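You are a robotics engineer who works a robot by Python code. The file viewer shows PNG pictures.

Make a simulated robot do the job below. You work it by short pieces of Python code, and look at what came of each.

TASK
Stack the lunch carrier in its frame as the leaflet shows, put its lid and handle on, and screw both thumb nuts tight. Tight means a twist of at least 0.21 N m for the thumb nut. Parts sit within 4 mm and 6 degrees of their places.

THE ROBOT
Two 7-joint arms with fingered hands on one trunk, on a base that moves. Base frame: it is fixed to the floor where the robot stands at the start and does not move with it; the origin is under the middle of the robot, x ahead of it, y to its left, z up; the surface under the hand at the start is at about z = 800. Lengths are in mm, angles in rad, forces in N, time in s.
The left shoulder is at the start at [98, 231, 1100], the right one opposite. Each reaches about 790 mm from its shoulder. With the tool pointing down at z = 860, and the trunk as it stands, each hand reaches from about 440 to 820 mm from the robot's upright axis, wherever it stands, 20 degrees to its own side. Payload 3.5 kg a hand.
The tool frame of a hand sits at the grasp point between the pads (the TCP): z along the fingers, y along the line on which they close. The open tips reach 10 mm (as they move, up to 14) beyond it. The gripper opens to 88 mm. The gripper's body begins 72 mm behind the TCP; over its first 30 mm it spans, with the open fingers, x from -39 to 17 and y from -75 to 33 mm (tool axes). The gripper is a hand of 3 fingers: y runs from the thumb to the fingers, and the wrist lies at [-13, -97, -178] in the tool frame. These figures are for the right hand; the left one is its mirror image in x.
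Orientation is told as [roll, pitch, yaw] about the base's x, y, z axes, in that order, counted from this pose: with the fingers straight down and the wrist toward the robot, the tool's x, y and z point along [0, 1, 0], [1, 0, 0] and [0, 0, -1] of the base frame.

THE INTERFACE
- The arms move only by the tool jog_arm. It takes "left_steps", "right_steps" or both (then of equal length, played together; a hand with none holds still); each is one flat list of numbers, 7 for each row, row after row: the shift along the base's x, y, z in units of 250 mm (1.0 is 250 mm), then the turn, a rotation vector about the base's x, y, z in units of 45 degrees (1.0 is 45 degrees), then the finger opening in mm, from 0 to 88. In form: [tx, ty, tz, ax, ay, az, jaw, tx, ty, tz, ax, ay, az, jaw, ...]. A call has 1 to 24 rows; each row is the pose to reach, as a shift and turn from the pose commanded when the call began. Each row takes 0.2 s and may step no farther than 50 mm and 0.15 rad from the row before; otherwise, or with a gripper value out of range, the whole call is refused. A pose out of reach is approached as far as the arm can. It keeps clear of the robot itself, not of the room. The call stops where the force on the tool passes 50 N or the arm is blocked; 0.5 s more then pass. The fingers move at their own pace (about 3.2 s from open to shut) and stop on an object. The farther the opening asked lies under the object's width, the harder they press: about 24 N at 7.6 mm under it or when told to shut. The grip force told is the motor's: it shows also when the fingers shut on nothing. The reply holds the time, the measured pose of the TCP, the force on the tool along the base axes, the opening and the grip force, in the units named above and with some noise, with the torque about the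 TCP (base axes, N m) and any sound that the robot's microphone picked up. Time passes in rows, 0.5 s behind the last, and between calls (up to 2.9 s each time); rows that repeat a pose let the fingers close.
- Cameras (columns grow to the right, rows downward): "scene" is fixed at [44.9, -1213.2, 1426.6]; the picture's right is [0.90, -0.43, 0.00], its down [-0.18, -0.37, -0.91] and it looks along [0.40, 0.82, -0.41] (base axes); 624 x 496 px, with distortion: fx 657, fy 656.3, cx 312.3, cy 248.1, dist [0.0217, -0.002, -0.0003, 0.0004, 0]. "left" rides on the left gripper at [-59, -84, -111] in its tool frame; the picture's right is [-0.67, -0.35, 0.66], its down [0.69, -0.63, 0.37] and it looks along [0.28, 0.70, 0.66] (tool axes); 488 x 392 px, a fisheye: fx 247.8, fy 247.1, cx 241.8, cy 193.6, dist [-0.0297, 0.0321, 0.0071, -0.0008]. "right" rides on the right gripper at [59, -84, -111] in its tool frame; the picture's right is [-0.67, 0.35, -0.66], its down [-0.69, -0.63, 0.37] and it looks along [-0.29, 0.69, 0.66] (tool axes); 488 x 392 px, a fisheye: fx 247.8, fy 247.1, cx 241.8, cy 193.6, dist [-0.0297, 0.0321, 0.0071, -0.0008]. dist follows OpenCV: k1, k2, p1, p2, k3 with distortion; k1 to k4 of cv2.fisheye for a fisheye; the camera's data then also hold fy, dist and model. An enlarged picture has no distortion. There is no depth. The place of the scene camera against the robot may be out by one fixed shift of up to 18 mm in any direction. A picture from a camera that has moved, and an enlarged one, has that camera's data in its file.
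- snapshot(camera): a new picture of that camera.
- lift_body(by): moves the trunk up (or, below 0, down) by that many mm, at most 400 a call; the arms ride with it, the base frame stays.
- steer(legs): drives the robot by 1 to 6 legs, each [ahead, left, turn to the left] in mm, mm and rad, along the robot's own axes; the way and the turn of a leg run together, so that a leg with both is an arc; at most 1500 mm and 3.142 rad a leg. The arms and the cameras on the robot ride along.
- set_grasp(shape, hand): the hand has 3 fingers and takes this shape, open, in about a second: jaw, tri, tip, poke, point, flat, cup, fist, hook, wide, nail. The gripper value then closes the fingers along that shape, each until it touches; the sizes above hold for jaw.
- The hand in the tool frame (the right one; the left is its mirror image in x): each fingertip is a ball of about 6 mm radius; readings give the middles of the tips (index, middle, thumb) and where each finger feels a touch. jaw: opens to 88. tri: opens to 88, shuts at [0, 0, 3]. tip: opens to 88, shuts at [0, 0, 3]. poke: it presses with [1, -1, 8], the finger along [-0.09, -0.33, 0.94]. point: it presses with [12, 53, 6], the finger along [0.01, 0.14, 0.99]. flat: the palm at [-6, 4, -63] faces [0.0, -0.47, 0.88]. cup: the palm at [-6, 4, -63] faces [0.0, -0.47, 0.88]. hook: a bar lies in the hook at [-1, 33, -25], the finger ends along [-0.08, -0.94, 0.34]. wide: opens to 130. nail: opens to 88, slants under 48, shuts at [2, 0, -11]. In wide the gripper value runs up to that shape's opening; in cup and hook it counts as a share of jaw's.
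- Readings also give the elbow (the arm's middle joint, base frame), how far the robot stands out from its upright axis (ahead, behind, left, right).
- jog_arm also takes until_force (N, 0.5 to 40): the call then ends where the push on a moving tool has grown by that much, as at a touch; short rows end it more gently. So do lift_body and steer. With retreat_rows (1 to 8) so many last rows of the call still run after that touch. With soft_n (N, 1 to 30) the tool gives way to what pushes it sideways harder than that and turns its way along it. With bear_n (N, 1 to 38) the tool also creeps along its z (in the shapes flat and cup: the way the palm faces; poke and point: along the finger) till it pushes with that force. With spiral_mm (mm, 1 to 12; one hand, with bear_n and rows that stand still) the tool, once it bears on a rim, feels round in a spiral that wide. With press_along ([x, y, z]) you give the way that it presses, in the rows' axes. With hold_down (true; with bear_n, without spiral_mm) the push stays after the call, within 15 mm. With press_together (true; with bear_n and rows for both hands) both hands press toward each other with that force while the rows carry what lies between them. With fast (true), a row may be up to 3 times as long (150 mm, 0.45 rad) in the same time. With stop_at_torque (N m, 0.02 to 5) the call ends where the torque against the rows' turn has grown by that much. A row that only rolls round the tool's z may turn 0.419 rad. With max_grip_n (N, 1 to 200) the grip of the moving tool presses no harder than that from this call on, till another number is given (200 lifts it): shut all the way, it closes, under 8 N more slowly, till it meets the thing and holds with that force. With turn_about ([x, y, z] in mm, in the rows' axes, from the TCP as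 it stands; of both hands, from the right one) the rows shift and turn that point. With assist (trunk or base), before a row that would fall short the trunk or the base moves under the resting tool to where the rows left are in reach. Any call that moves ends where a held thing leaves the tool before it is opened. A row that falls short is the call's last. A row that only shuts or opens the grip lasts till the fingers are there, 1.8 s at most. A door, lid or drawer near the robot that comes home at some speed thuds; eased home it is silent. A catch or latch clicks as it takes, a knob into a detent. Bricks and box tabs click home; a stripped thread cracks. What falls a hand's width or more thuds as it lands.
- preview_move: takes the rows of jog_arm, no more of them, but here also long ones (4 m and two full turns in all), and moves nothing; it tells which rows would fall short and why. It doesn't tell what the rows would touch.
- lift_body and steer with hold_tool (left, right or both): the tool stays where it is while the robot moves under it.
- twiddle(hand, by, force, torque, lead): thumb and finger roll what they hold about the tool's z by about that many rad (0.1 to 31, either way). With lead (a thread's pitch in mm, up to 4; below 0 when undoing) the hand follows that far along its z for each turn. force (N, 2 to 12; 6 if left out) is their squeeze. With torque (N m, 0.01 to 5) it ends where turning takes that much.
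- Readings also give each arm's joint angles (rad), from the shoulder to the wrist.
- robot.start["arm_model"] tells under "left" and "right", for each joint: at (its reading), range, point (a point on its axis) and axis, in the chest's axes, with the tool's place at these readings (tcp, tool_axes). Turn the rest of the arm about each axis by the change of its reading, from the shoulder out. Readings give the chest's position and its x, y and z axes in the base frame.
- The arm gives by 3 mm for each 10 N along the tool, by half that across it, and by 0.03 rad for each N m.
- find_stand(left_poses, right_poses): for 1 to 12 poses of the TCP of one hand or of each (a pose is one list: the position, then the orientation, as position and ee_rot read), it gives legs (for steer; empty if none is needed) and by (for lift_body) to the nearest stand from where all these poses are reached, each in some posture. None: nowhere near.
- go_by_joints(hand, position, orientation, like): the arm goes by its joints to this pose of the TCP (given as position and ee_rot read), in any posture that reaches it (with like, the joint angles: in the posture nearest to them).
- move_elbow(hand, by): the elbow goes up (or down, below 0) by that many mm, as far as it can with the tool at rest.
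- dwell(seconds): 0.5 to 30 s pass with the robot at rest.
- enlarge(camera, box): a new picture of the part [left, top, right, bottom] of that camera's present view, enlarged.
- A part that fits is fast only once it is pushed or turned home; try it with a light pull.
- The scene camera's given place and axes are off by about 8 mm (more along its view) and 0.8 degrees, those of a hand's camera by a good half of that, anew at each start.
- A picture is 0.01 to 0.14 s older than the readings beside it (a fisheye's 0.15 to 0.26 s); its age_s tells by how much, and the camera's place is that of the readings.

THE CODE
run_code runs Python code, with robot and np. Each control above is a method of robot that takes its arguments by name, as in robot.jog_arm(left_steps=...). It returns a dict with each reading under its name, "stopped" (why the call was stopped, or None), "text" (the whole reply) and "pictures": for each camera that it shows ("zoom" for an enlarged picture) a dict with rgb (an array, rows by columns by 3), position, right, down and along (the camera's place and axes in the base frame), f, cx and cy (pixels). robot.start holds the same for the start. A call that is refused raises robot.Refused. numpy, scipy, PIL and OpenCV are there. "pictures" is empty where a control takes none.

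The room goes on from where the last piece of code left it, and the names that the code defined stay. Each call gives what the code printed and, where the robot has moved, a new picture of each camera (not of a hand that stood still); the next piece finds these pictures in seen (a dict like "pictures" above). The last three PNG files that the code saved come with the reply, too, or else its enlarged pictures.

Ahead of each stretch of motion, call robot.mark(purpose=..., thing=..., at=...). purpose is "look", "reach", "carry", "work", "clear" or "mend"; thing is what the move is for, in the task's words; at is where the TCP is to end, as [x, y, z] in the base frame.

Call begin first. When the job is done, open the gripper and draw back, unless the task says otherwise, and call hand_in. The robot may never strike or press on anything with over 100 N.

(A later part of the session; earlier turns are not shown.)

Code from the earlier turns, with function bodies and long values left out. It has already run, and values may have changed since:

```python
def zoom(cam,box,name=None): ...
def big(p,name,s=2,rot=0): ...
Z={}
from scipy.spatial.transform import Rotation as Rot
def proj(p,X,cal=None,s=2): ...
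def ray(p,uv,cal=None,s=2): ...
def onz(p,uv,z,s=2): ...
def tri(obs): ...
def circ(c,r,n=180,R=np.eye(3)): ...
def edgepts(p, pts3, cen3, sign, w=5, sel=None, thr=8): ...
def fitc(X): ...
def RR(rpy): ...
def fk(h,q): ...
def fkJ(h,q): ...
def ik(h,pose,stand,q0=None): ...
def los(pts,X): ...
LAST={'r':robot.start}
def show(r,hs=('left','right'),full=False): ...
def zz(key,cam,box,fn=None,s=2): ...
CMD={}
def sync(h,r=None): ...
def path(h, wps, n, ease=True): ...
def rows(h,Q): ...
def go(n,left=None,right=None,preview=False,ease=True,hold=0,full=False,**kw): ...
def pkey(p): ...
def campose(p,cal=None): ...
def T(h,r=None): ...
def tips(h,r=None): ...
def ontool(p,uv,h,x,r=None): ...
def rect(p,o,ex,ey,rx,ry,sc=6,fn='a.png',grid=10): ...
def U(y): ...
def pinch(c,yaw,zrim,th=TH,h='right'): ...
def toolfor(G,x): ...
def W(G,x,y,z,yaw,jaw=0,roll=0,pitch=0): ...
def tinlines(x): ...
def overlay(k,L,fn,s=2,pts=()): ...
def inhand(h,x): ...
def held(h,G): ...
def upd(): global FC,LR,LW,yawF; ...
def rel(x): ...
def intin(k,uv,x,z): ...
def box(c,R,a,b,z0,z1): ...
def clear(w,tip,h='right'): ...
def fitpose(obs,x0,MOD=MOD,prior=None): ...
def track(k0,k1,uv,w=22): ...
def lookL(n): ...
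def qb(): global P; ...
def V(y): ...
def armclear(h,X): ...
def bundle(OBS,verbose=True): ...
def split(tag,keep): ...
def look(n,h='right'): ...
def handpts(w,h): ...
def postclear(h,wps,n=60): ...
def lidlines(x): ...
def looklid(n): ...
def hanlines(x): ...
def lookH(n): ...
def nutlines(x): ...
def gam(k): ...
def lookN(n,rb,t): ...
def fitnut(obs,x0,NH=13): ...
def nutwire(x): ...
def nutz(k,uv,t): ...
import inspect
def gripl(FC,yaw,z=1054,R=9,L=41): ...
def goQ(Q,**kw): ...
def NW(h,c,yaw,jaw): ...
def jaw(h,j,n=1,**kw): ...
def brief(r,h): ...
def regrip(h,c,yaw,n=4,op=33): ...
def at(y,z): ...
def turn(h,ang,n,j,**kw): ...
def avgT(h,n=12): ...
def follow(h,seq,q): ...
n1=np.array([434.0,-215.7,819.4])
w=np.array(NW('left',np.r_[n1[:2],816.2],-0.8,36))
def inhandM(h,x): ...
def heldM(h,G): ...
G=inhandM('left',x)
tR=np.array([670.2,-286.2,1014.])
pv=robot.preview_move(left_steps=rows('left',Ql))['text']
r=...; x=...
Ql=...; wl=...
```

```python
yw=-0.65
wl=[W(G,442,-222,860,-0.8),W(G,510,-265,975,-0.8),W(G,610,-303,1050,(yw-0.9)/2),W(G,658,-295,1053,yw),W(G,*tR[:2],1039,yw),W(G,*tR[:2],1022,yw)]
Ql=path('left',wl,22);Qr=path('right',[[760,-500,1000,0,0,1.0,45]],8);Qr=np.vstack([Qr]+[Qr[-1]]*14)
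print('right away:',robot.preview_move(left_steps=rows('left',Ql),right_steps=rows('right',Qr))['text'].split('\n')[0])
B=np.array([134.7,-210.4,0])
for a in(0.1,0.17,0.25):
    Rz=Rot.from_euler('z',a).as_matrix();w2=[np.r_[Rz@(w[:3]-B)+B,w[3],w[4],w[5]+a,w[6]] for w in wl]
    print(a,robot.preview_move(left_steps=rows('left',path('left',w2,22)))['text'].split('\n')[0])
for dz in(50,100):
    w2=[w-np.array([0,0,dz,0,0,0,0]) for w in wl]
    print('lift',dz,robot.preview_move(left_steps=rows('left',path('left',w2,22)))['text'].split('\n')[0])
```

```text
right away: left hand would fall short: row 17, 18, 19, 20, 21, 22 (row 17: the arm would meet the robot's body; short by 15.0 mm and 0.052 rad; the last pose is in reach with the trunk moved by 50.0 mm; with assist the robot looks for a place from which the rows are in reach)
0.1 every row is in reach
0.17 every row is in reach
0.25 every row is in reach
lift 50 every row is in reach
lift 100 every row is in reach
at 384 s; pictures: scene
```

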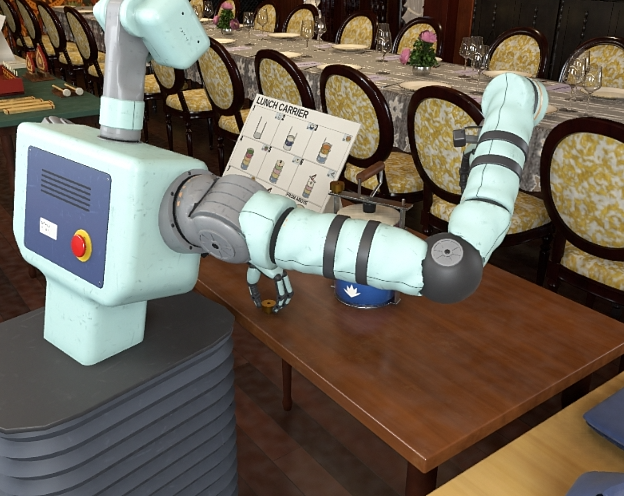

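```python
robot.mark(purpose='carry',thing='thumb nut',at=[670.,-287.,1020.])
r=robot.lift_body(by=85,hold_tool='right');show(r);sync('left');sync('right')
yw=-0.5
wl=[W(G,510,-265,990,-0.78),W(G,610,-305,1052,-0.62),W(G,658,-296,1054,yw),W(G,*tR[:2],1039,yw)]
Ql=path('left',wl,16);pv=robot.preview_move(left_steps=rows('left',np.vstack([Ql,W(G,*tR[:2],1022,yw),W(G,*tR[:2],1022,-1.0)])))['text'];print(pv)
def look3(n):
    zz(f'l{n}','left',[205,175,335,305]);zz(f'r{n}','right',[130,55,200,125]);zz(f's{n}','scene',[380,168,420,208])
    x=heldM('left',G);print(x)
    for k,f in((f'l{n}','a.png'),(f'r{n}','b.png'),(f's{n}','c.png')):gam(k);overlay(k,[],f,pts=[tR,x[:3]])
if 'every row is in reach' in pv:
    r=goQ({'left':np.vstack([Ql,Ql[-1]])});look3(71)
```

```text
t 385.6 stopped: None
left [433.2, -215.0, 899.6] [-0.003, -0.001, -0.802] F [0.4, 0.0, 0.1] T [0.02, 0.05, 0.01] gap 22.8 grip 5.6 tips [[-5.5, 16.3, 3.1], [9.0, 16.4, 3.1], [-0.2, -18.4, 2.9]] elbow [346.6, 148.1, 1045.0] q [1.215, 0.312, -1.319, 2.119, 1.124, -1.496, 1.229]
right [740.5, -387.4, 1043.5] [0.006, -0.002, 1.2] F [0.2, 0.9, 0.7] T [-0.03, -0.03, 0.0] gap 42.7 grip 0.1 tips [[5.5, 27.9, 3.2], [-10.2, 27.6, 4.0], [0.3, -28.9, 2.5]] elbow [499.2, -593.1, 1075.3] q [0.567, 1.121, 0.15, 1.635, 2.152, -1.96, 0.145]
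left_touch : [[-4.6, 12.9, 2.7], [7.9, 12.1, 3.2], [0.2, -12.4, 2.2]]
left hand would fall short: row 14, 15, 16, 18 (row 14: the arm would meet the robot's body; short by 9.0 mm and 0.017 rad; no clear posture reaches the last pose from here; it does with the base 100.0 mm ahead and 0.0 to the left; it does with the tool turned by [-0.052, -0.262, 0.0] rad about the base axes; with assist the robot looks for a place from which the rows are in reach)
left fingertips at the last pose, as now bent (base frame): [[673.0, -306.0, 1015.0], [685.0, -299.0, 1015.0], [659.0, -274.0, 1016.0]]
at 386 s; pictures: scene, left
```

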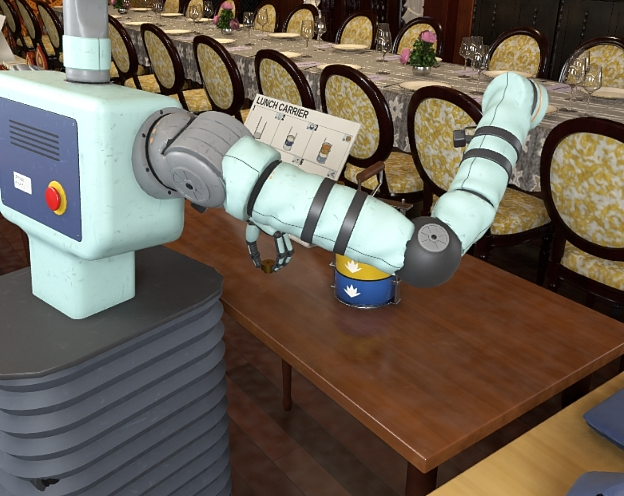

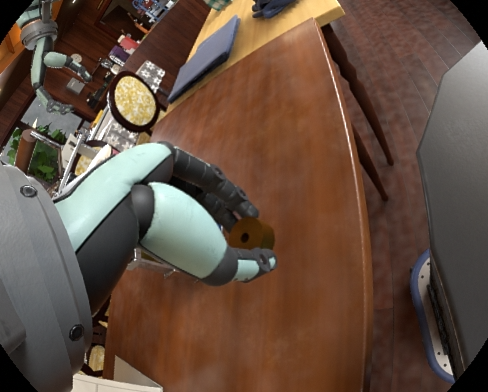

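```python
def wls(yw):return [W(G,510,-265,990,-0.78),W(G,610,-303,1048,(yw-.75)/2),W(G,658,-294,1050,yw),W(G,*tR[:2],1039,yw)]
for yw in(-0.3,-0.5,-0.65,-0.8):
    wl=wls(yw);Ql=path('left',wl,16)
    print(yw,robot.preview_move(left_steps=rows('left',Ql))['text'].split('\n')[0][:170])
    Qr=path('right',[[760,-500,1000,0,0,1.0,45]],8);Qr=np.vstack([Qr]+[Qr[-1]]*8)
    print('   right away:',robot.preview_move(left_steps=rows('left',Ql),right_steps=rows('right',Qr))['text'].split('\n')[0][:170])
    for a in(0.12,0.2):
        Rz=Rot.from_euler('z',a).as_matrix();w2=[np.r_[Rz@(w[:3]-B)+B,w[3],w[4],w[5]+a,w[6]] for w in wl+[W(G,*tR[:2],1022,yw),W(G,*tR[:2],1022,-1.)]]
        print('   turn',a,robot.preview_move(left_steps=rows('left',path('left',w2,22)))['text'].split('\n')[0][:170])
```

```text
-0.3 left hand would fall short: row 13, 14, 15, 16 (row 13: the arm would meet the robot's body; short by 4.0 mm and 0.017 rad; no clear posture reaches the last pose from he
   right away: left hand would fall short: row 13, 14, 15, 16 (row 13: the arm would meet the robot's body; short by 4.0 mm and 0.017 rad; no clear posture reaches the last pose from he
   turn 0.12 every row is in reach
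   turn 0.2 every row is in reach
-0.5 left hand would fall short: row 15, 16 (row 15: the arm would meet the robot's body; short by 12.0 mm and 0.0 rad; no clear posture reaches the last pose from here; it do
   right away: left hand would fall short: row 15, 16 (row 15: the arm would meet the robot's body; short by 12.0 mm and 0.0 rad; no clear posture reaches the last pose from here; it do
   turn 0.12 every row is in reach
   turn 0.2 every row is in reach
-0.65 every row is in reach
   right away: every row is in reach
   turn 0.12 every row is in reach
   turn 0.2 every row is in reach
-0.8 left hand would fall short: row 15, 16 (row 15: the arm would meet the robot's body; short by 4.0 mm and 0.0 rad; no clear posture reaches the last pose from here; it doe
   right away: left hand would fall short: row 15, 16 (row 15: the arm would meet the robot's body; short by 4.0 mm and 0.0 rad; no clear posture reaches the last pose from here; it doe
   turn 0.12 every row is in reach
   turn 0.2 every row is in reach
at 386 s; pictures: scene
```

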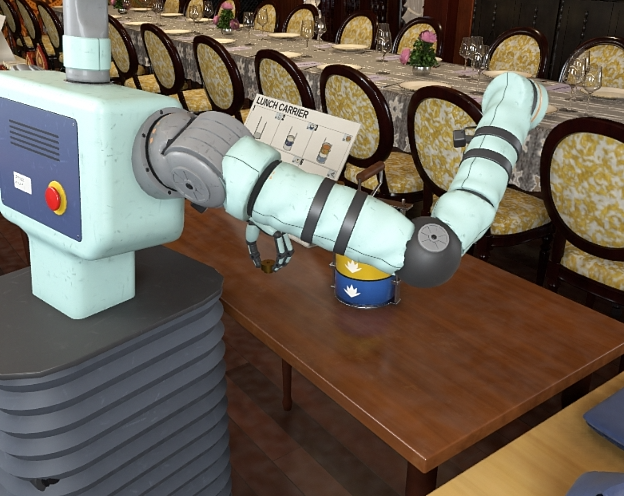

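```python
zz('l72','left',[290,60,488,330],'a.png');zz('s72','scene',[0,200,300,496],'b.png');print(LAST['r']['text'][-420:])
```

```text
27.9, 3.2], [-10.2, 27.6, 4.0], [0.3, -28.9, 2.5]]
right_joint angles: [0.567, 1.121, 0.15, 1.635, 2.152, -1.96, 0.145]
right_elbow: [499.2, -593.1, 1075.3]
trunk travel left (down, up): [-248.0, 206.0]
robot x, y, heading: [134.7, -210.3, 0.409]
stands out: [537.0, 254.0, 314.0, 569.0]
chest position: [140.5, -208.8, 1172.4]
chest axes: [[0.9089, 0.4003, -0.1166], [-0.4029, 0.9153, 0.0017], [0.1074, 0.0454, 0.9932]]
at 386 s; pictures: a.png, b.png
```

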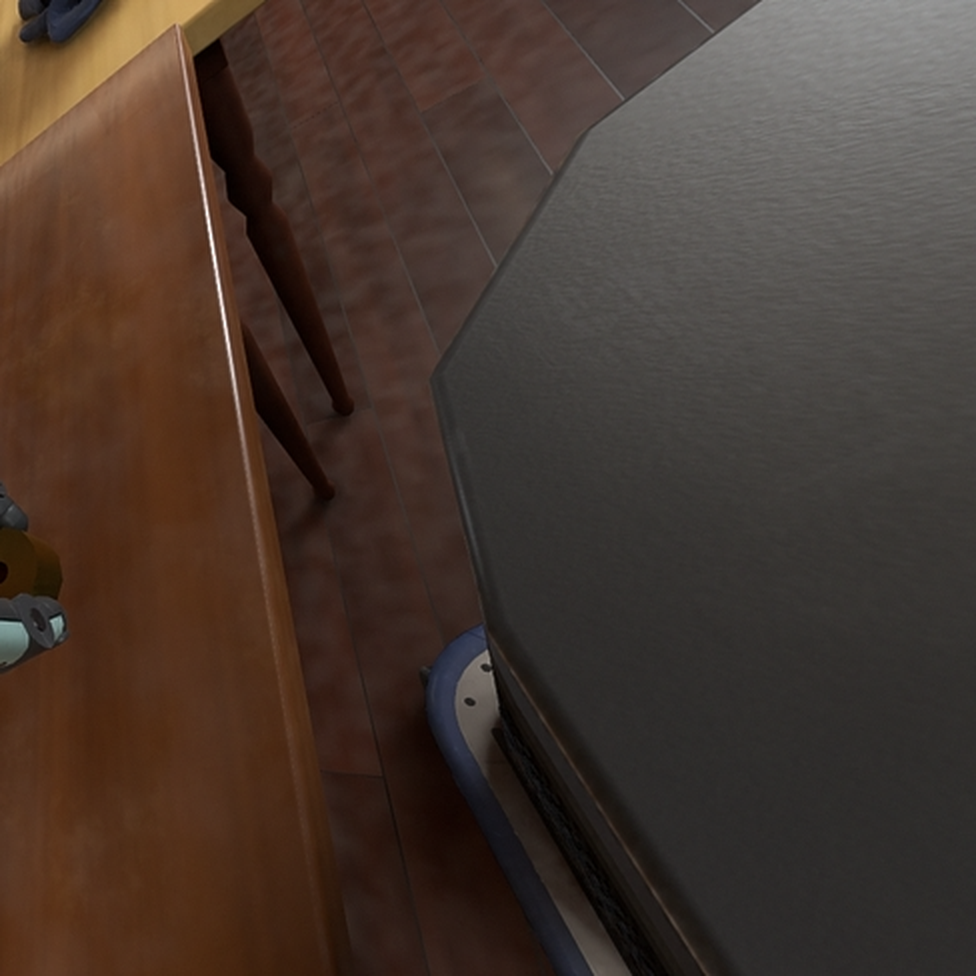

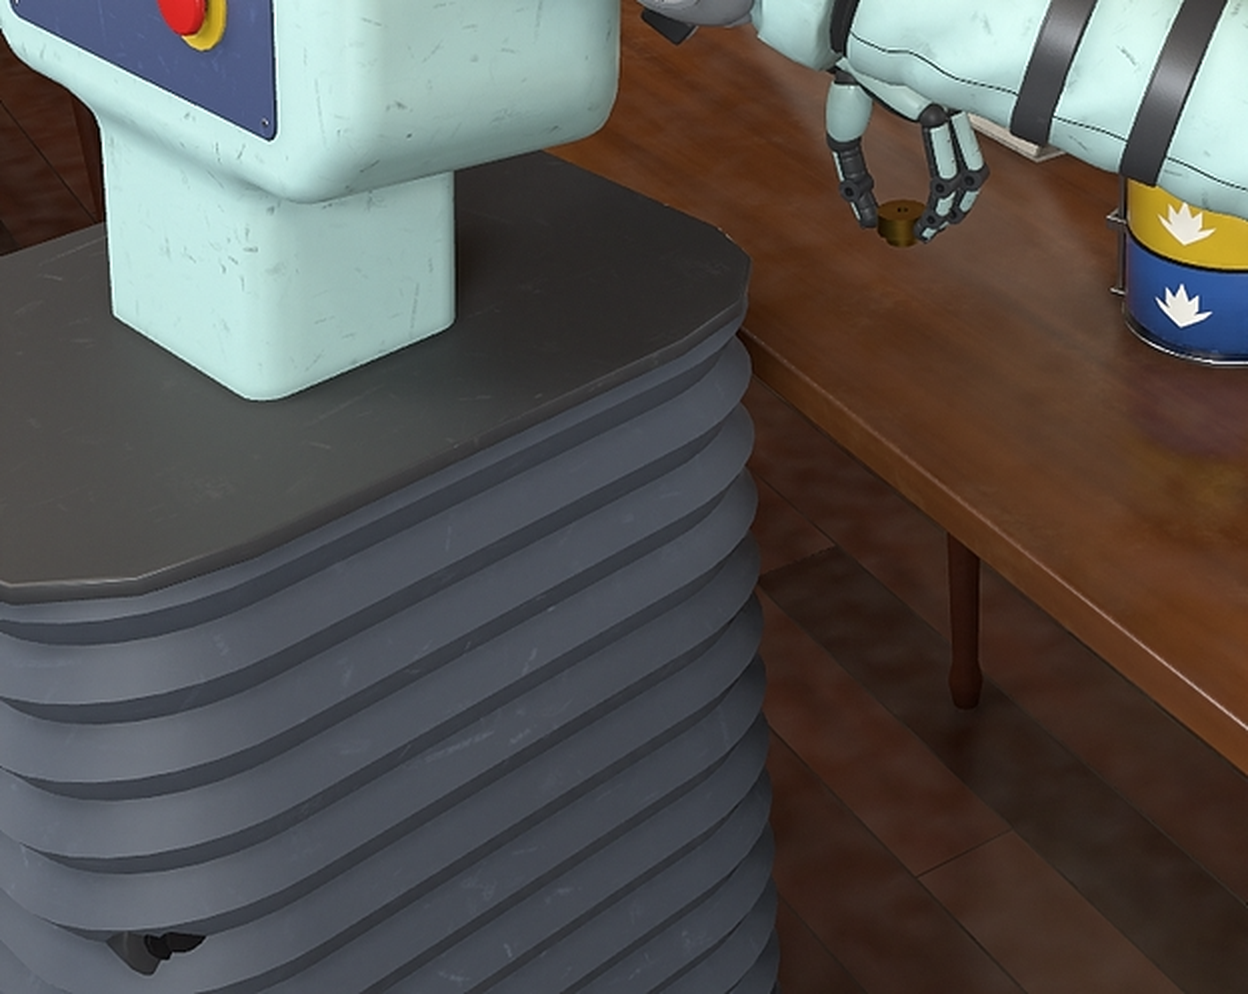

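```python
print(onz(Z['l72'],(180,30),801),onz(Z['l72'],(325,970),801))
r=robot.steer(legs=[[0,0,-0.15]],hold_tool='right');show(r);print(r['robot x, y, heading']);sync('left');sync('right')
yw=-0.45
wl=[W(G,515,-285,992,-0.8),W(G,610,-307,1050,-0.58),W(G,658,-295,1052,yw),W(G,*tR[:2],1039,yw)]
Ql=path('left',wl,16);pv=robot.preview_move(left_steps=rows('left',np.vstack([Ql,W(G,*tR[:2],1022,yw),W(G,*tR[:2],1022,-1.0)])))['text'];print(pv)
if 'every row is in reach' in pv and not r['stopped']:
    r=goQ({'left':np.vstack([Ql,Ql[-1]])});look3(71)
```

```text
[ 472.91 -650.48  801.  ] [ 371.44 -130.32  801.  ]
t 387.5 stopped: None
left [427.9, -261.3, 900.2] [-0.001, 0.001, -0.956] F [0.8, 0.2, -0.8] T [0.0, 0.0, 0.02] gap 22.8 grip 5.5 tips [[-5.5, 16.3, 3.1], [9.0, 16.4, 3.1], [-0.2, -18.4, 2.9]] elbow [393.1, 110.4, 1044.5] q [1.216, 0.311, -1.319, 2.121, 1.126, -1.501, 1.234]
right [739.9, -387.1, 1043.2] [0.006, 0.006, 1.196] F [1.0, 0.5, -0.2] T [-0.01, -0.02, -0.01] gap 42.7 grip 0.1 tips [[5.5, 27.9, 3.2], [-10.2, 27.6, 4.0], [0.3, -28.9, 2.5]] elbow [491.4, -585.1, 1074.5] q [0.85, 0.965, -0.075, 1.508, 2.087, -1.998, 0.127]
left_touch : [[-4.1, 12.1, 3.3], [8.3, 12.4, 2.7], [0.0, -13.1, 0.7]]
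[134.0, -210.5, 0.262]
every row is in reach
left fingertips at the last pose, as now bent (base frame): [[674.0, -304.0, 1014.0], [686.0, -298.0, 1014.0], [660.0, -273.0, 1015.0]]
t 391.3 stopped: None
left [670.7, -288.0, 1033.2] [-0.007, -0.001, -0.453] F [0.0, 0.3, -0.3] T [0.0, -0.01, 0.0] gap 23.3 grip 5.7 tips [[-4.2, 16.4, 3.1], [9.0, 16.4, 3.1], [-0.6, -18.3, 1.4]] elbow [435.0, 6.6, 1166.8] q [1.662, 0.072, -1.037, 1.169, 1.41, -1.478, 1.127]
left_touch : [[-2.5, 12.3, 3.2], [8.4, 13.9, 3.3], [0.1, -12.7, 1.4]]
left joints allow a turn about the tool's z of : [1.047, -0.698]
[ 670.57 -286.19 1038.19   -0.     -0.01   -0.45]
at 391 s; pictures: scene, left, a.png, b.png, c.png
```

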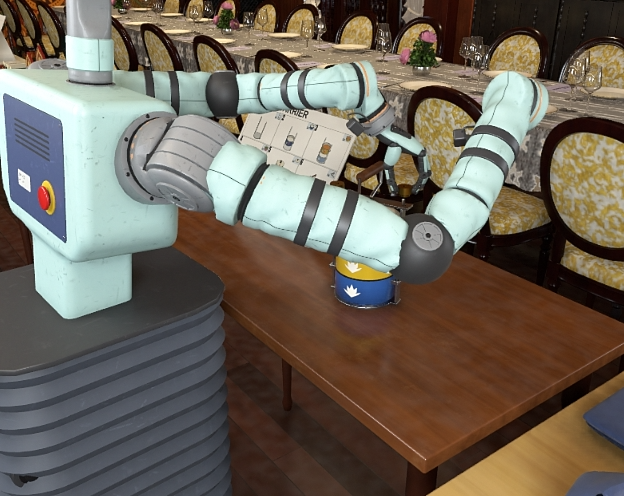

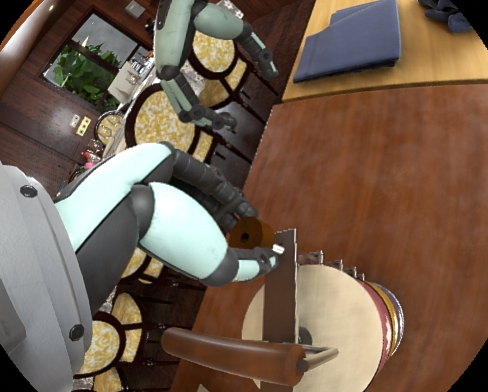

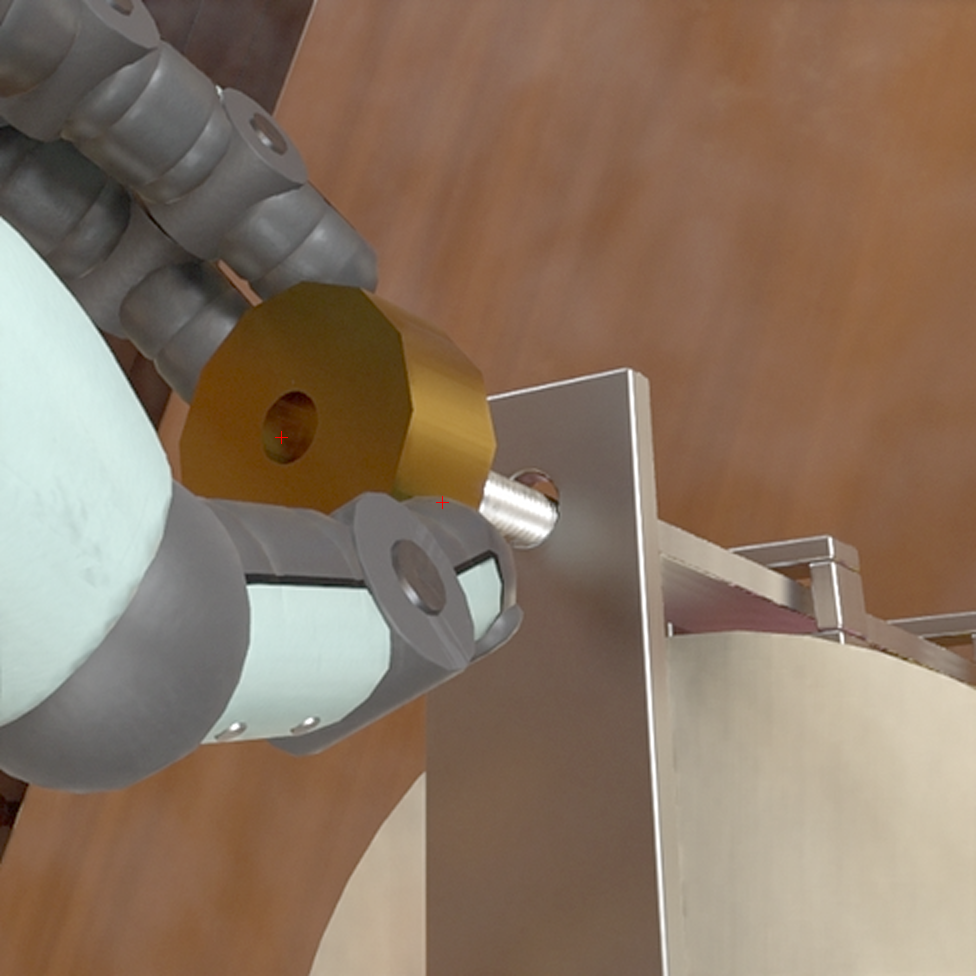

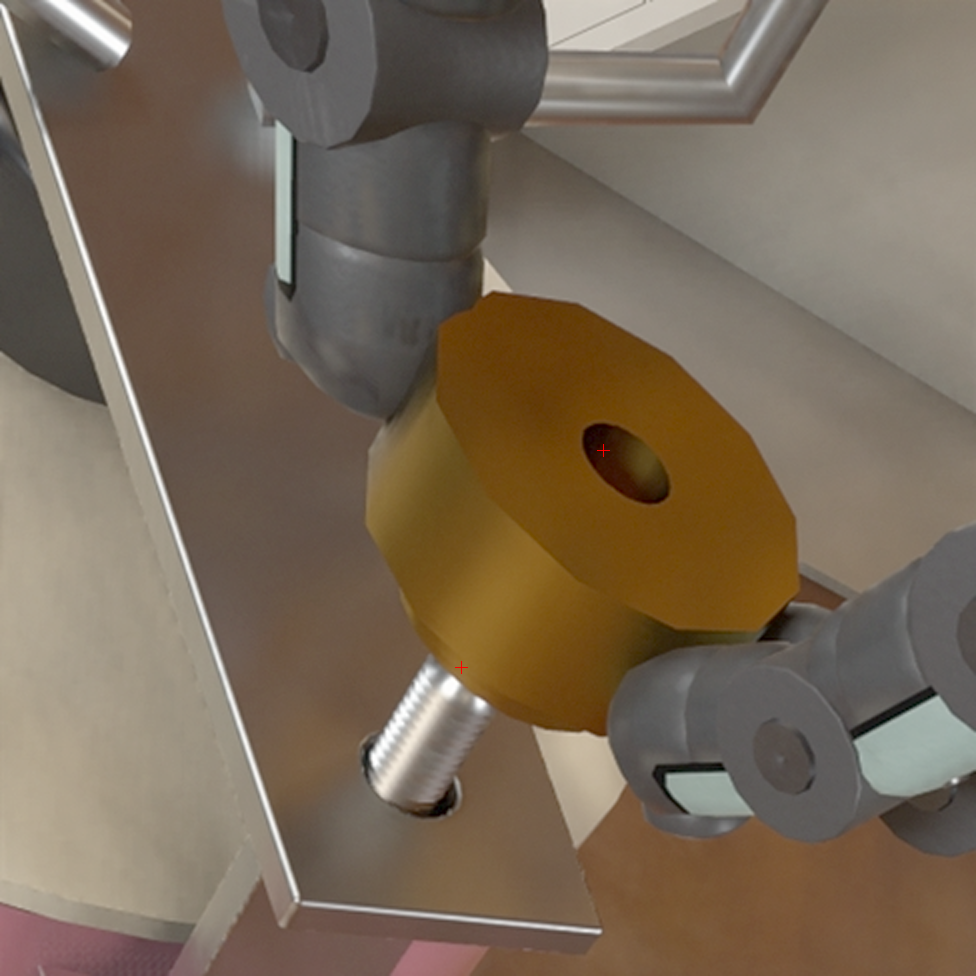

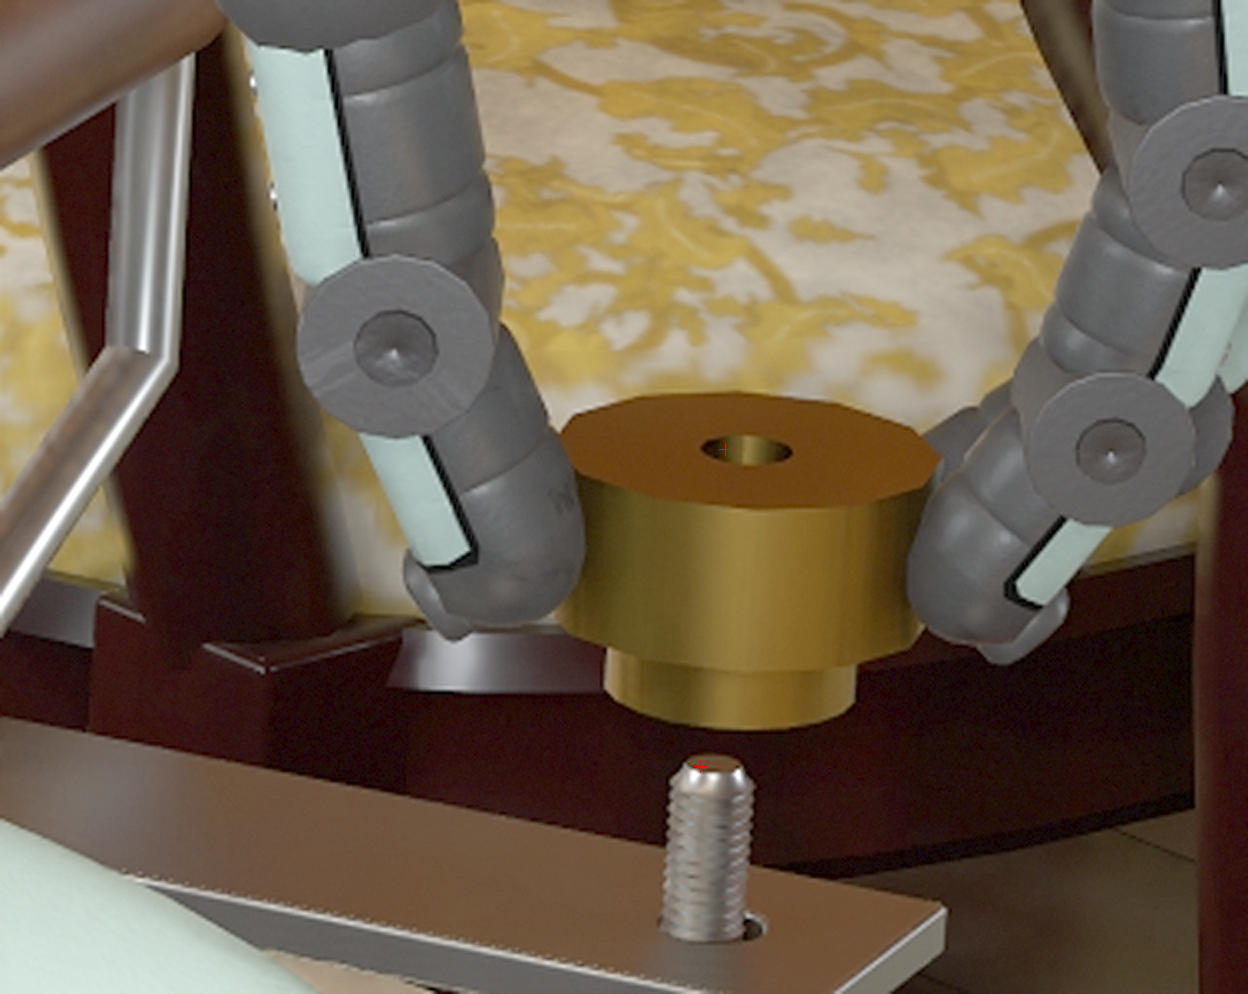

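```python
t0=onz(Z['r70'],(577,569),1014);cA=onz(Z['r70'],(367,847),1002)-t0;cB=onz(Z['r70'],(729,884),1002)-t0;print(cA,cB)
sr=(onz(Z['r71'],(297,903),1002)-cA+onz(Z['r71'],(597,931),1002)-cB)/2
sl=onz(Z['l71'],(630,370),1002)-cA;sl2=onz(Z['l71'],(531,519),1002)
ss=onz(Z['s71'],(713,763),1014);print(sr,sl,sl2,ss)
def trirel(o):
    A=np.zeros((3,3));b=np.zeros(3);L=[]
    for k,uv,s in o:
        c,d=ray(Z[k],uv);c=c-s;M=np.eye(3)-np.outer(d,d);A+=M;b+=M@c;L.append((M,c))
    x=np.linalg.solve(A,b);print('res',[round(float(np.linalg.norm(M@(x-c))),2) for M,c in L]);return x
sl=np.r_[(sl[:2]+sl2[:2])/2,1014]
top=trirel([('l71',(290,427),sl),('r71',(626,463),sr),('s71',(746,450),ss)]);print('top rel stud',top)
obs=[('l71','o',(290,427)),('l71','t',(303,282)),('l71','t',(361,288)),('l71','t',(401,334)),('l71','t',(412,407)),('l71','t',(180,452)),('l71','b',(496,444)),('l71','b',(484,374)),
('r71','o',(626,463)),('r71','t',(492,292)),('r71','t',(578,304)),('r71','t',(674,357)),('r71','t',(753,436)),('r71','t',(796,520)),('r71','t',(798,590)),('r71','t',(440,327)),('r71','b',(366,521)),
('s71','o',(746,450)),('s71','t',(941,463)),('s71','t',(910,428)),('s71','t',(836,403)),('s71','t',(737,391)),('s71','t',(642,395)),('s71','t',(574,414)),('s71','b',(759,672)),('s71','b',(858,665))]
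x=fitnut(obs,heldM('left',G),NH=12)
print('collar scene',nutz('s71',(730,688),ss)-ss,nutz('s71',(746,450),ss)-ss)
```

```text
[ -3.17 -19.1  -12.  ] [ 17.75  -5.21 -12.  ]
[ 670.83 -285.85 1014.  ] [ 669.07 -287.22 1014.  ] [ 668.47 -288.17 1002.  ] [ 671.42 -286.   1014.  ]
res [0.2, 0.1, 0.24]
top rel stud [ 1.49  0.44 23.77]
fit [ 671.91 -286.85 1037.9 ] [ 0.92  0.71 -0.11] [1.16 0.92 0.91 0.77 0.72 1.83 1.07 1.13 0.9  0.73 0.59 0.68 0.7  0.62 0.82 1.01 1.06 0.18 0.19 0.14 0.16 0.27 0.29 0.26 1.37 1.48]
axis [ 0.71 -0.92 57.29] bottom [ 671.69 -286.56 1019.91]
collar scene [ 0.72 -0.48  5.81] [ 0.74 -0.49 23.95]
at 391 s; pictures: none, as the robot has not moved
```

```python
c=CMD['left'];r=go(2,left=[[*(c[0]+[-1.1,-0.4,-4.2]),c[1][0]-0.008,c[1][1]-0.012,c[1][2],0]],hold=1);look3(72)
```

```text
t 392.0 stopped: None
left [669.1, -288.8, 1029.5] [-0.018, -0.013, -0.453] F [0.4, 0.5, -0.7] T [0.0, -0.03, 0.03] gap 22.1 grip 5.5 tips [[-4.2, 16.4, 3.1], [9.0, 16.4, 3.1], [-0.1, -18.1, 1.7]] elbow [440.2, 11.4, 1162.4] q [1.648, 0.075, -1.042, 1.185, 1.393, -1.463, 1.136]
left_touch : [[-2.8, 12.1, 2.7], [9.1, 12.6, 3.3], [0.1, -12.9, 2.8]]
left joints allow a turn about the tool's z of : [1.047, -0.698]
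[ 668.94 -286.92 1034.46   -0.01   -0.02   -0.45]
at 392 s; pictures: scene, left, a.png, b.png, c.png
```

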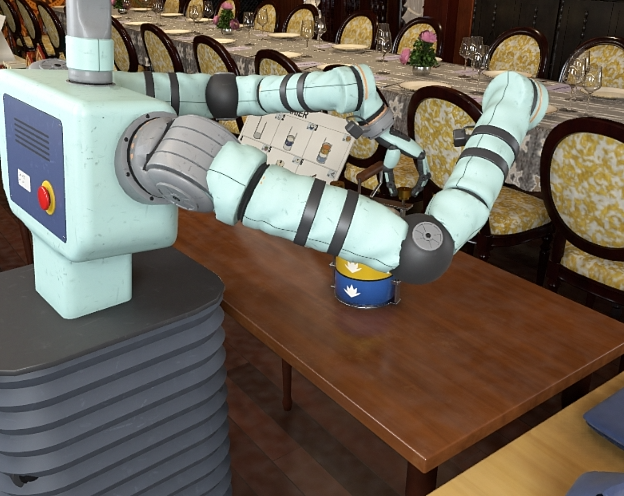

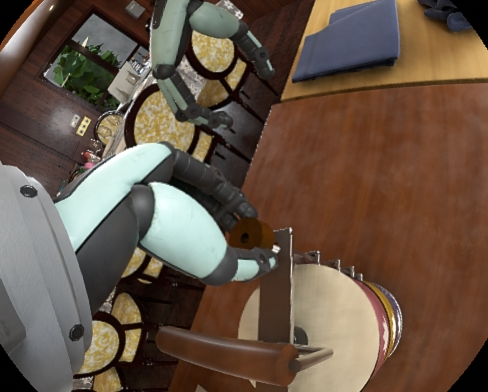

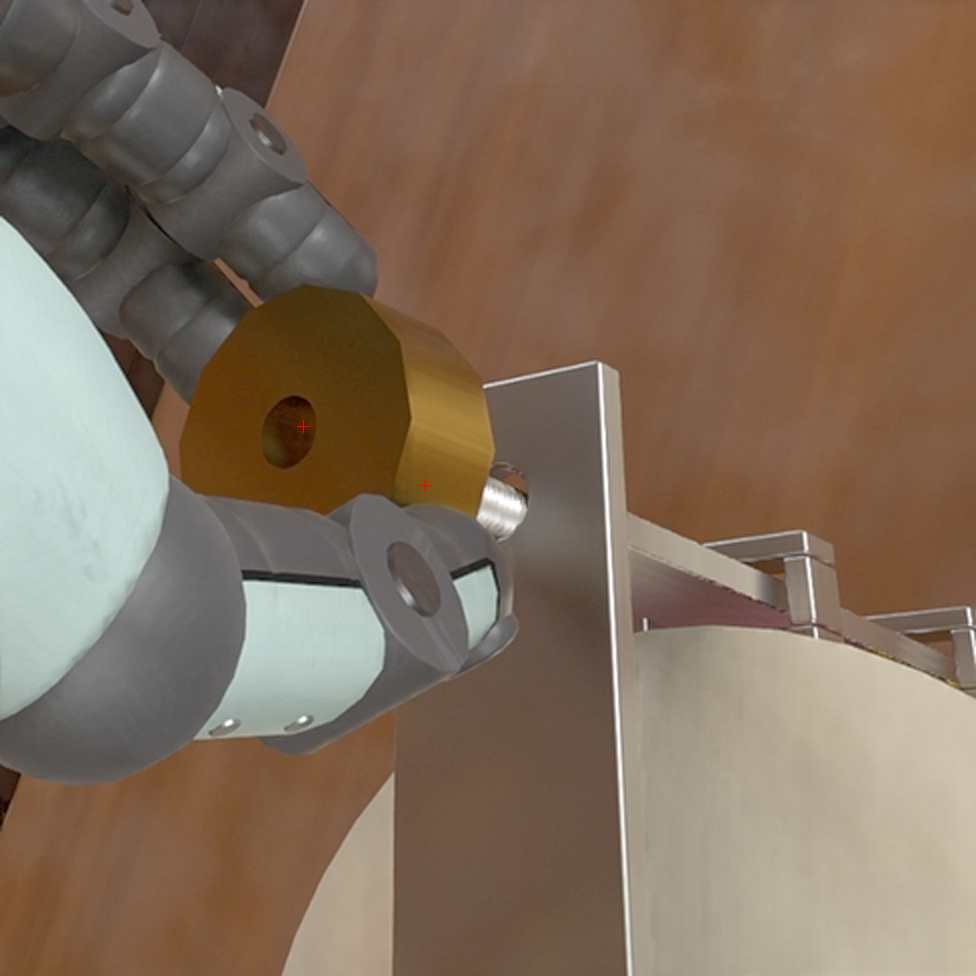

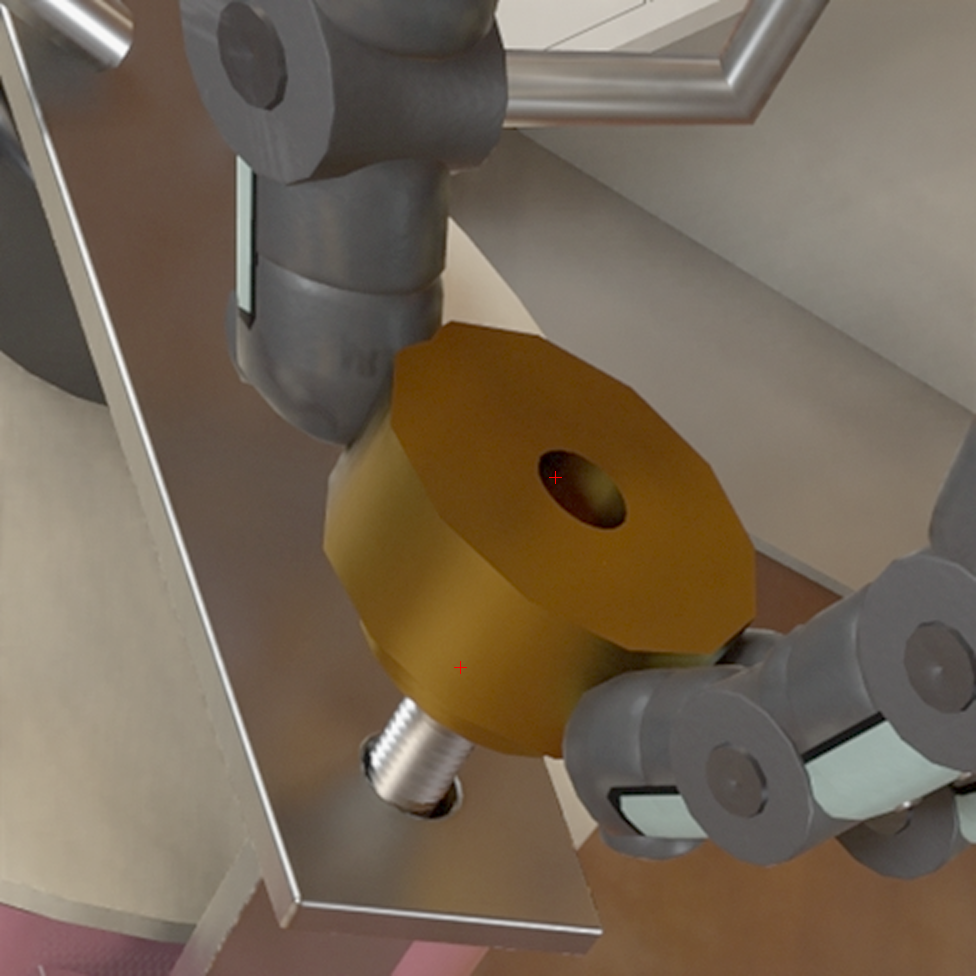

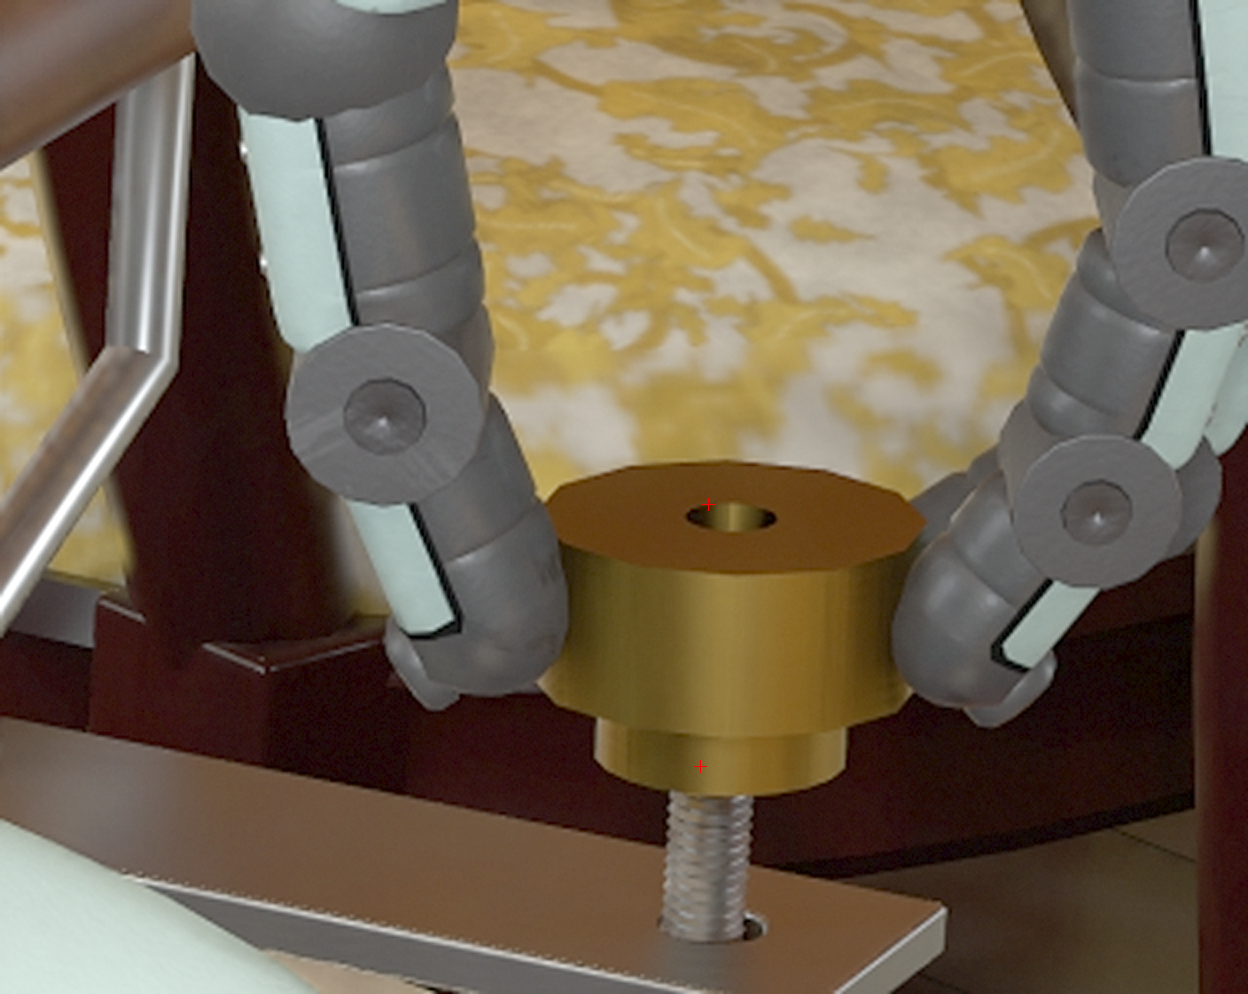

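```python
sl=np.r_[((onz(Z['l72'],(599,362),1002)-cA)[:2]+onz(Z['l72'],(501,511),1002)[:2])/2,1014]
top=trirel([('l72',(289,432),sl),('r72',(582,489),sr),('s72',(731,516),ss)]);print('top rel stud',top)
if np.linalg.norm(top[:2])<1.0:
    c=CMD['left'];r=go(5,left=[[*(c[0]+[-top[0],-top[1],-2]),*c[1],0],[*(c[0]+[-top[0],-top[1],-11.5]),*c[1],0]],ease=False,until_force=2.5);look3(73)
```

```text
res [0.57, 0.48, 0.66]
top rel stud [ 0.46  0.65 19.31]
t 393.7 stopped: stopped in row 5 (left hand): the force on the tool changed by as much as was asked; the commanded pose now lies on the row's line, as far along as the tool got
left [669.6, -289.4, 1020.8] [-0.014, -0.009, -0.454] F [0.1, 0.7, -0.2] T [0.0, -0.03, 0.02] gap 22.2 grip 5.9 tips [[-6.3, 16.2, 2.5], [9.9, 17.6, 3.1], [-0.1, -18.1, 1.7]] elbow [435.9, 12.2, 1155.6] q [1.632, 0.07, -1.052, 1.187, 1.374, -1.452, 1.138]
left_touch : [[-3.2, 11.9, 3.4], [8.7, 13.1, 3.7], [0.8, -13.3, 2.7]]
left joints allow a turn about the tool's z of : [1.047, -0.698]
stopped in row 5 (left hand) : the force on the tool changed by as much as was asked; the commanded pose now lies on the row's line, as far along as the tool got
[ 669.45 -287.54 1025.77   -0.01   -0.01   -0.45]
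at 394 s; pictures: scene, left, a.png, b.png, c.png
```

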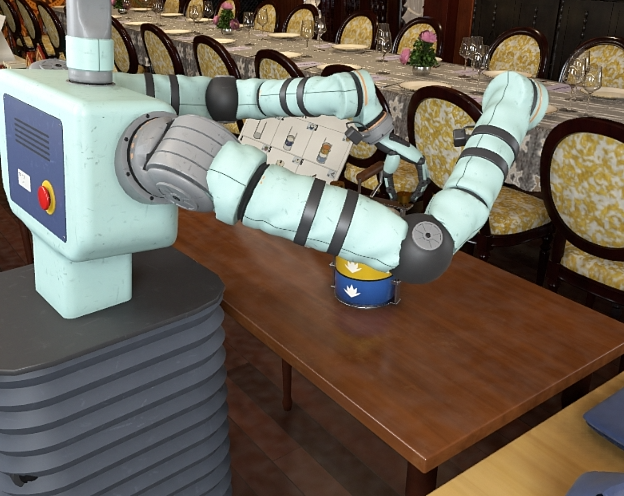

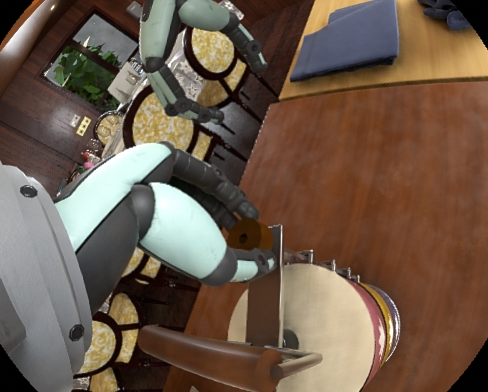

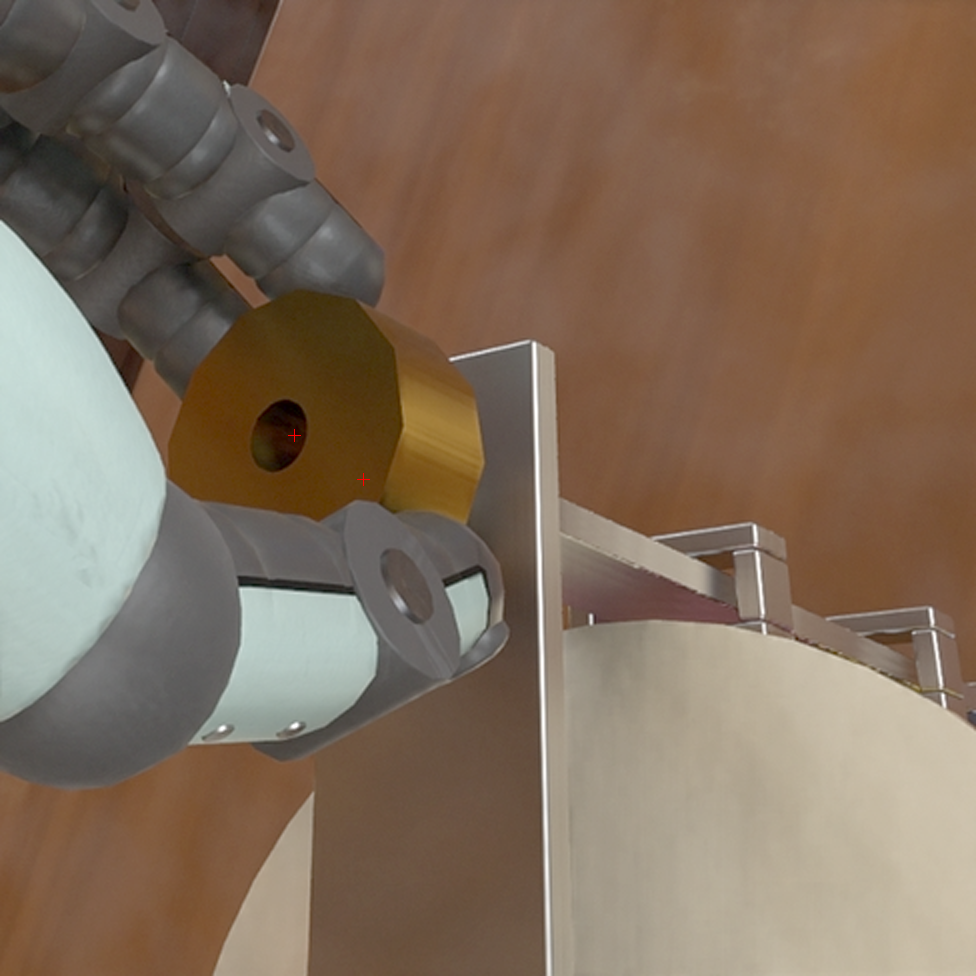

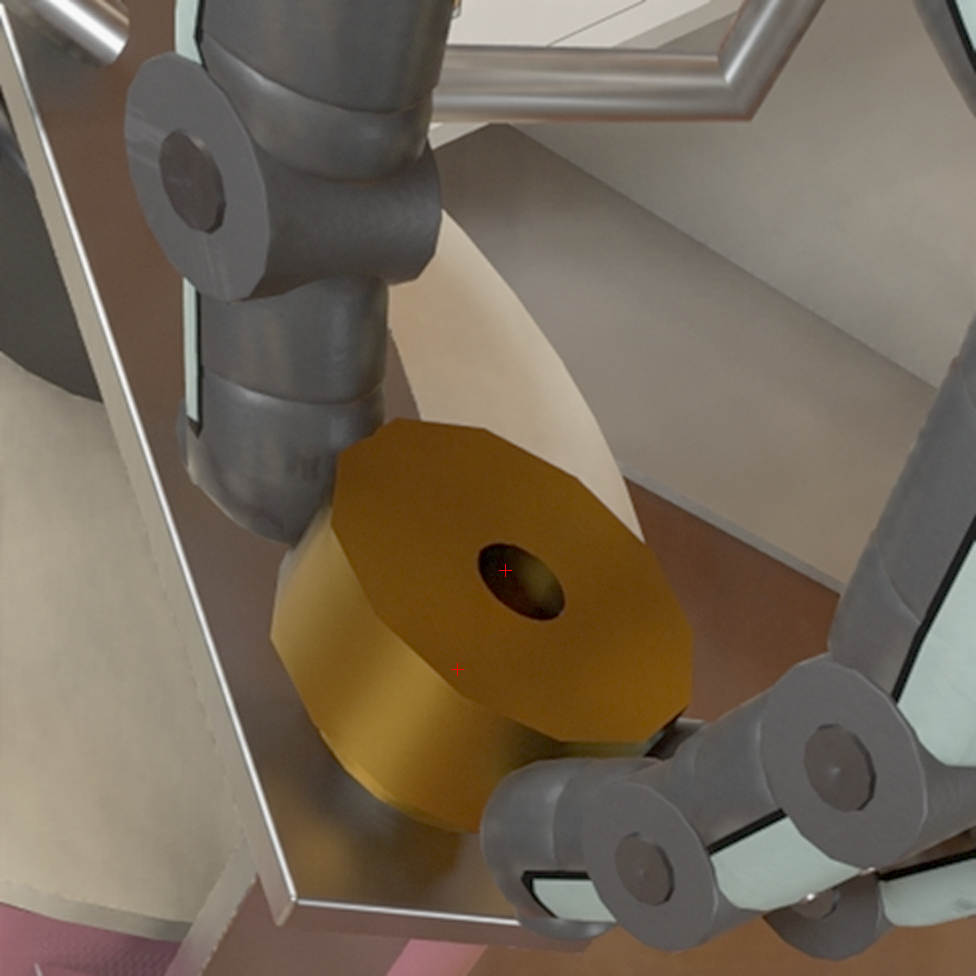

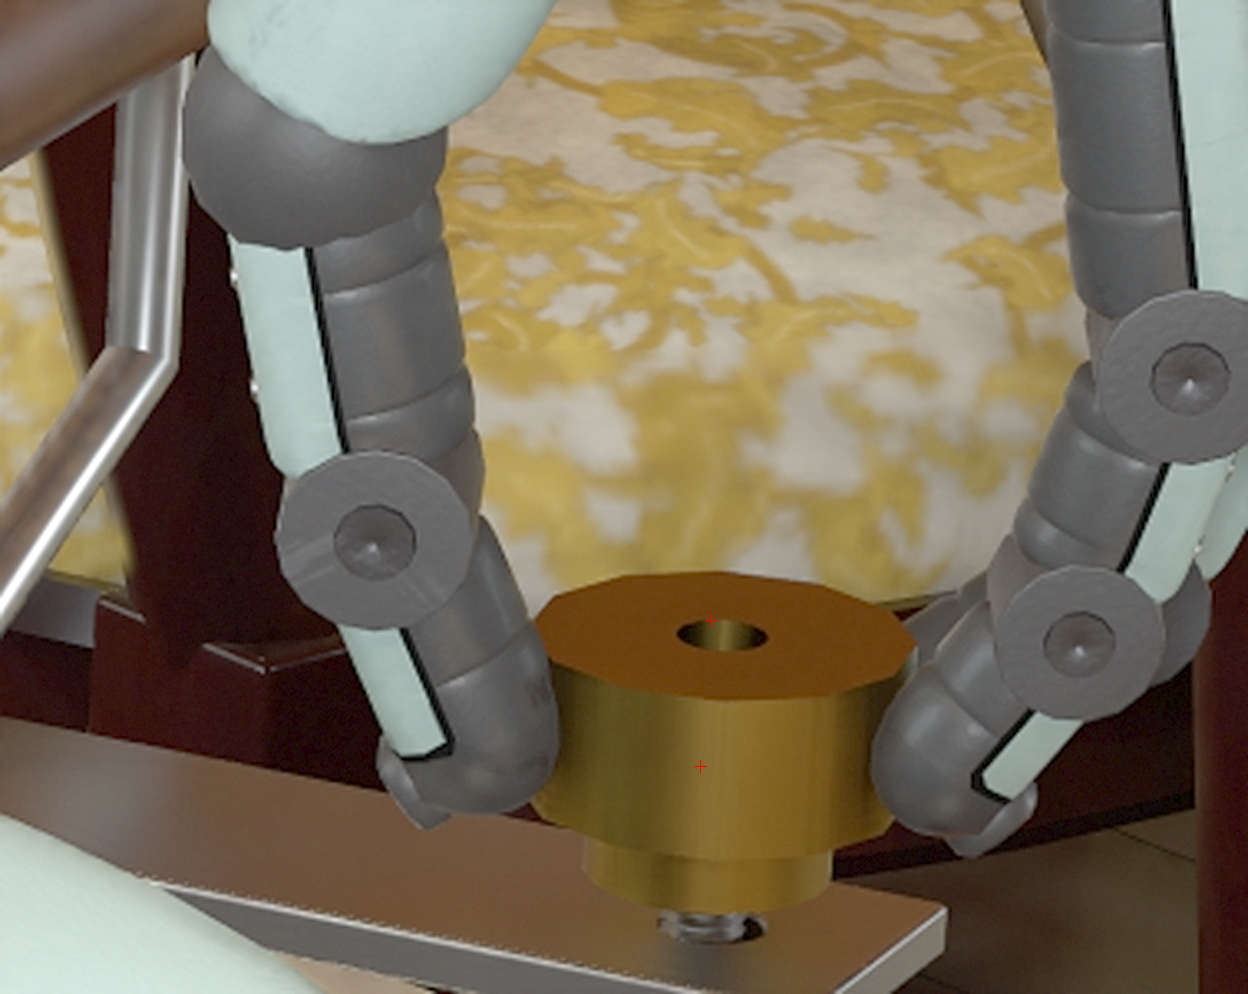

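```python
robot.mark(purpose='work',thing='thumb nut',at=[670.,-288.,1020.])
c=CMD['left'];cen=c[0]+RR(c[1])@np.array([1.8,-1.0,0])+0.5*U(0.98)+[0,0,-1.0]
wl=[]
for yw in np.linspace(c[1][2],-0.97,6)[1:]:
    e=np.array([0,0,yw]);wl.append([*(cen-RR(e)@np.array([1.8,-1.0,0])),*e,0])
r=goQ({'left':np.array(wl)},stop_at_torque=0.15);look3(74)
```

```text
t 395.1 stopped: None
left [668.4, -288.4, 1019.5] [0.0, 0.002, -0.963] F [-1.8, 3.5, 1.3] T [0.03, -0.01, 0.02] gap 21.7 grip 8.5 tips [[-5.2, 14.9, 3.0], [10.2, 16.2, 2.8], [-0.9, -17.8, 2.2]] elbow [436.1, 11.0, 1141.3] q [1.583, 0.049, -0.923, 1.045, 1.613, -1.367, 0.375]
left_touch : [[-4.4, 11.5, 3.2], [9.2, 12.2, 2.6], [-0.7, -14.3, 2.2]]
left joints allow a turn about the tool's z of : [0.524, -1.222]
[ 669.15 -286.79 1024.51    0.     -0.     -0.96]
at 395 s; pictures: scene, left, a.png, b.png, c.png
```

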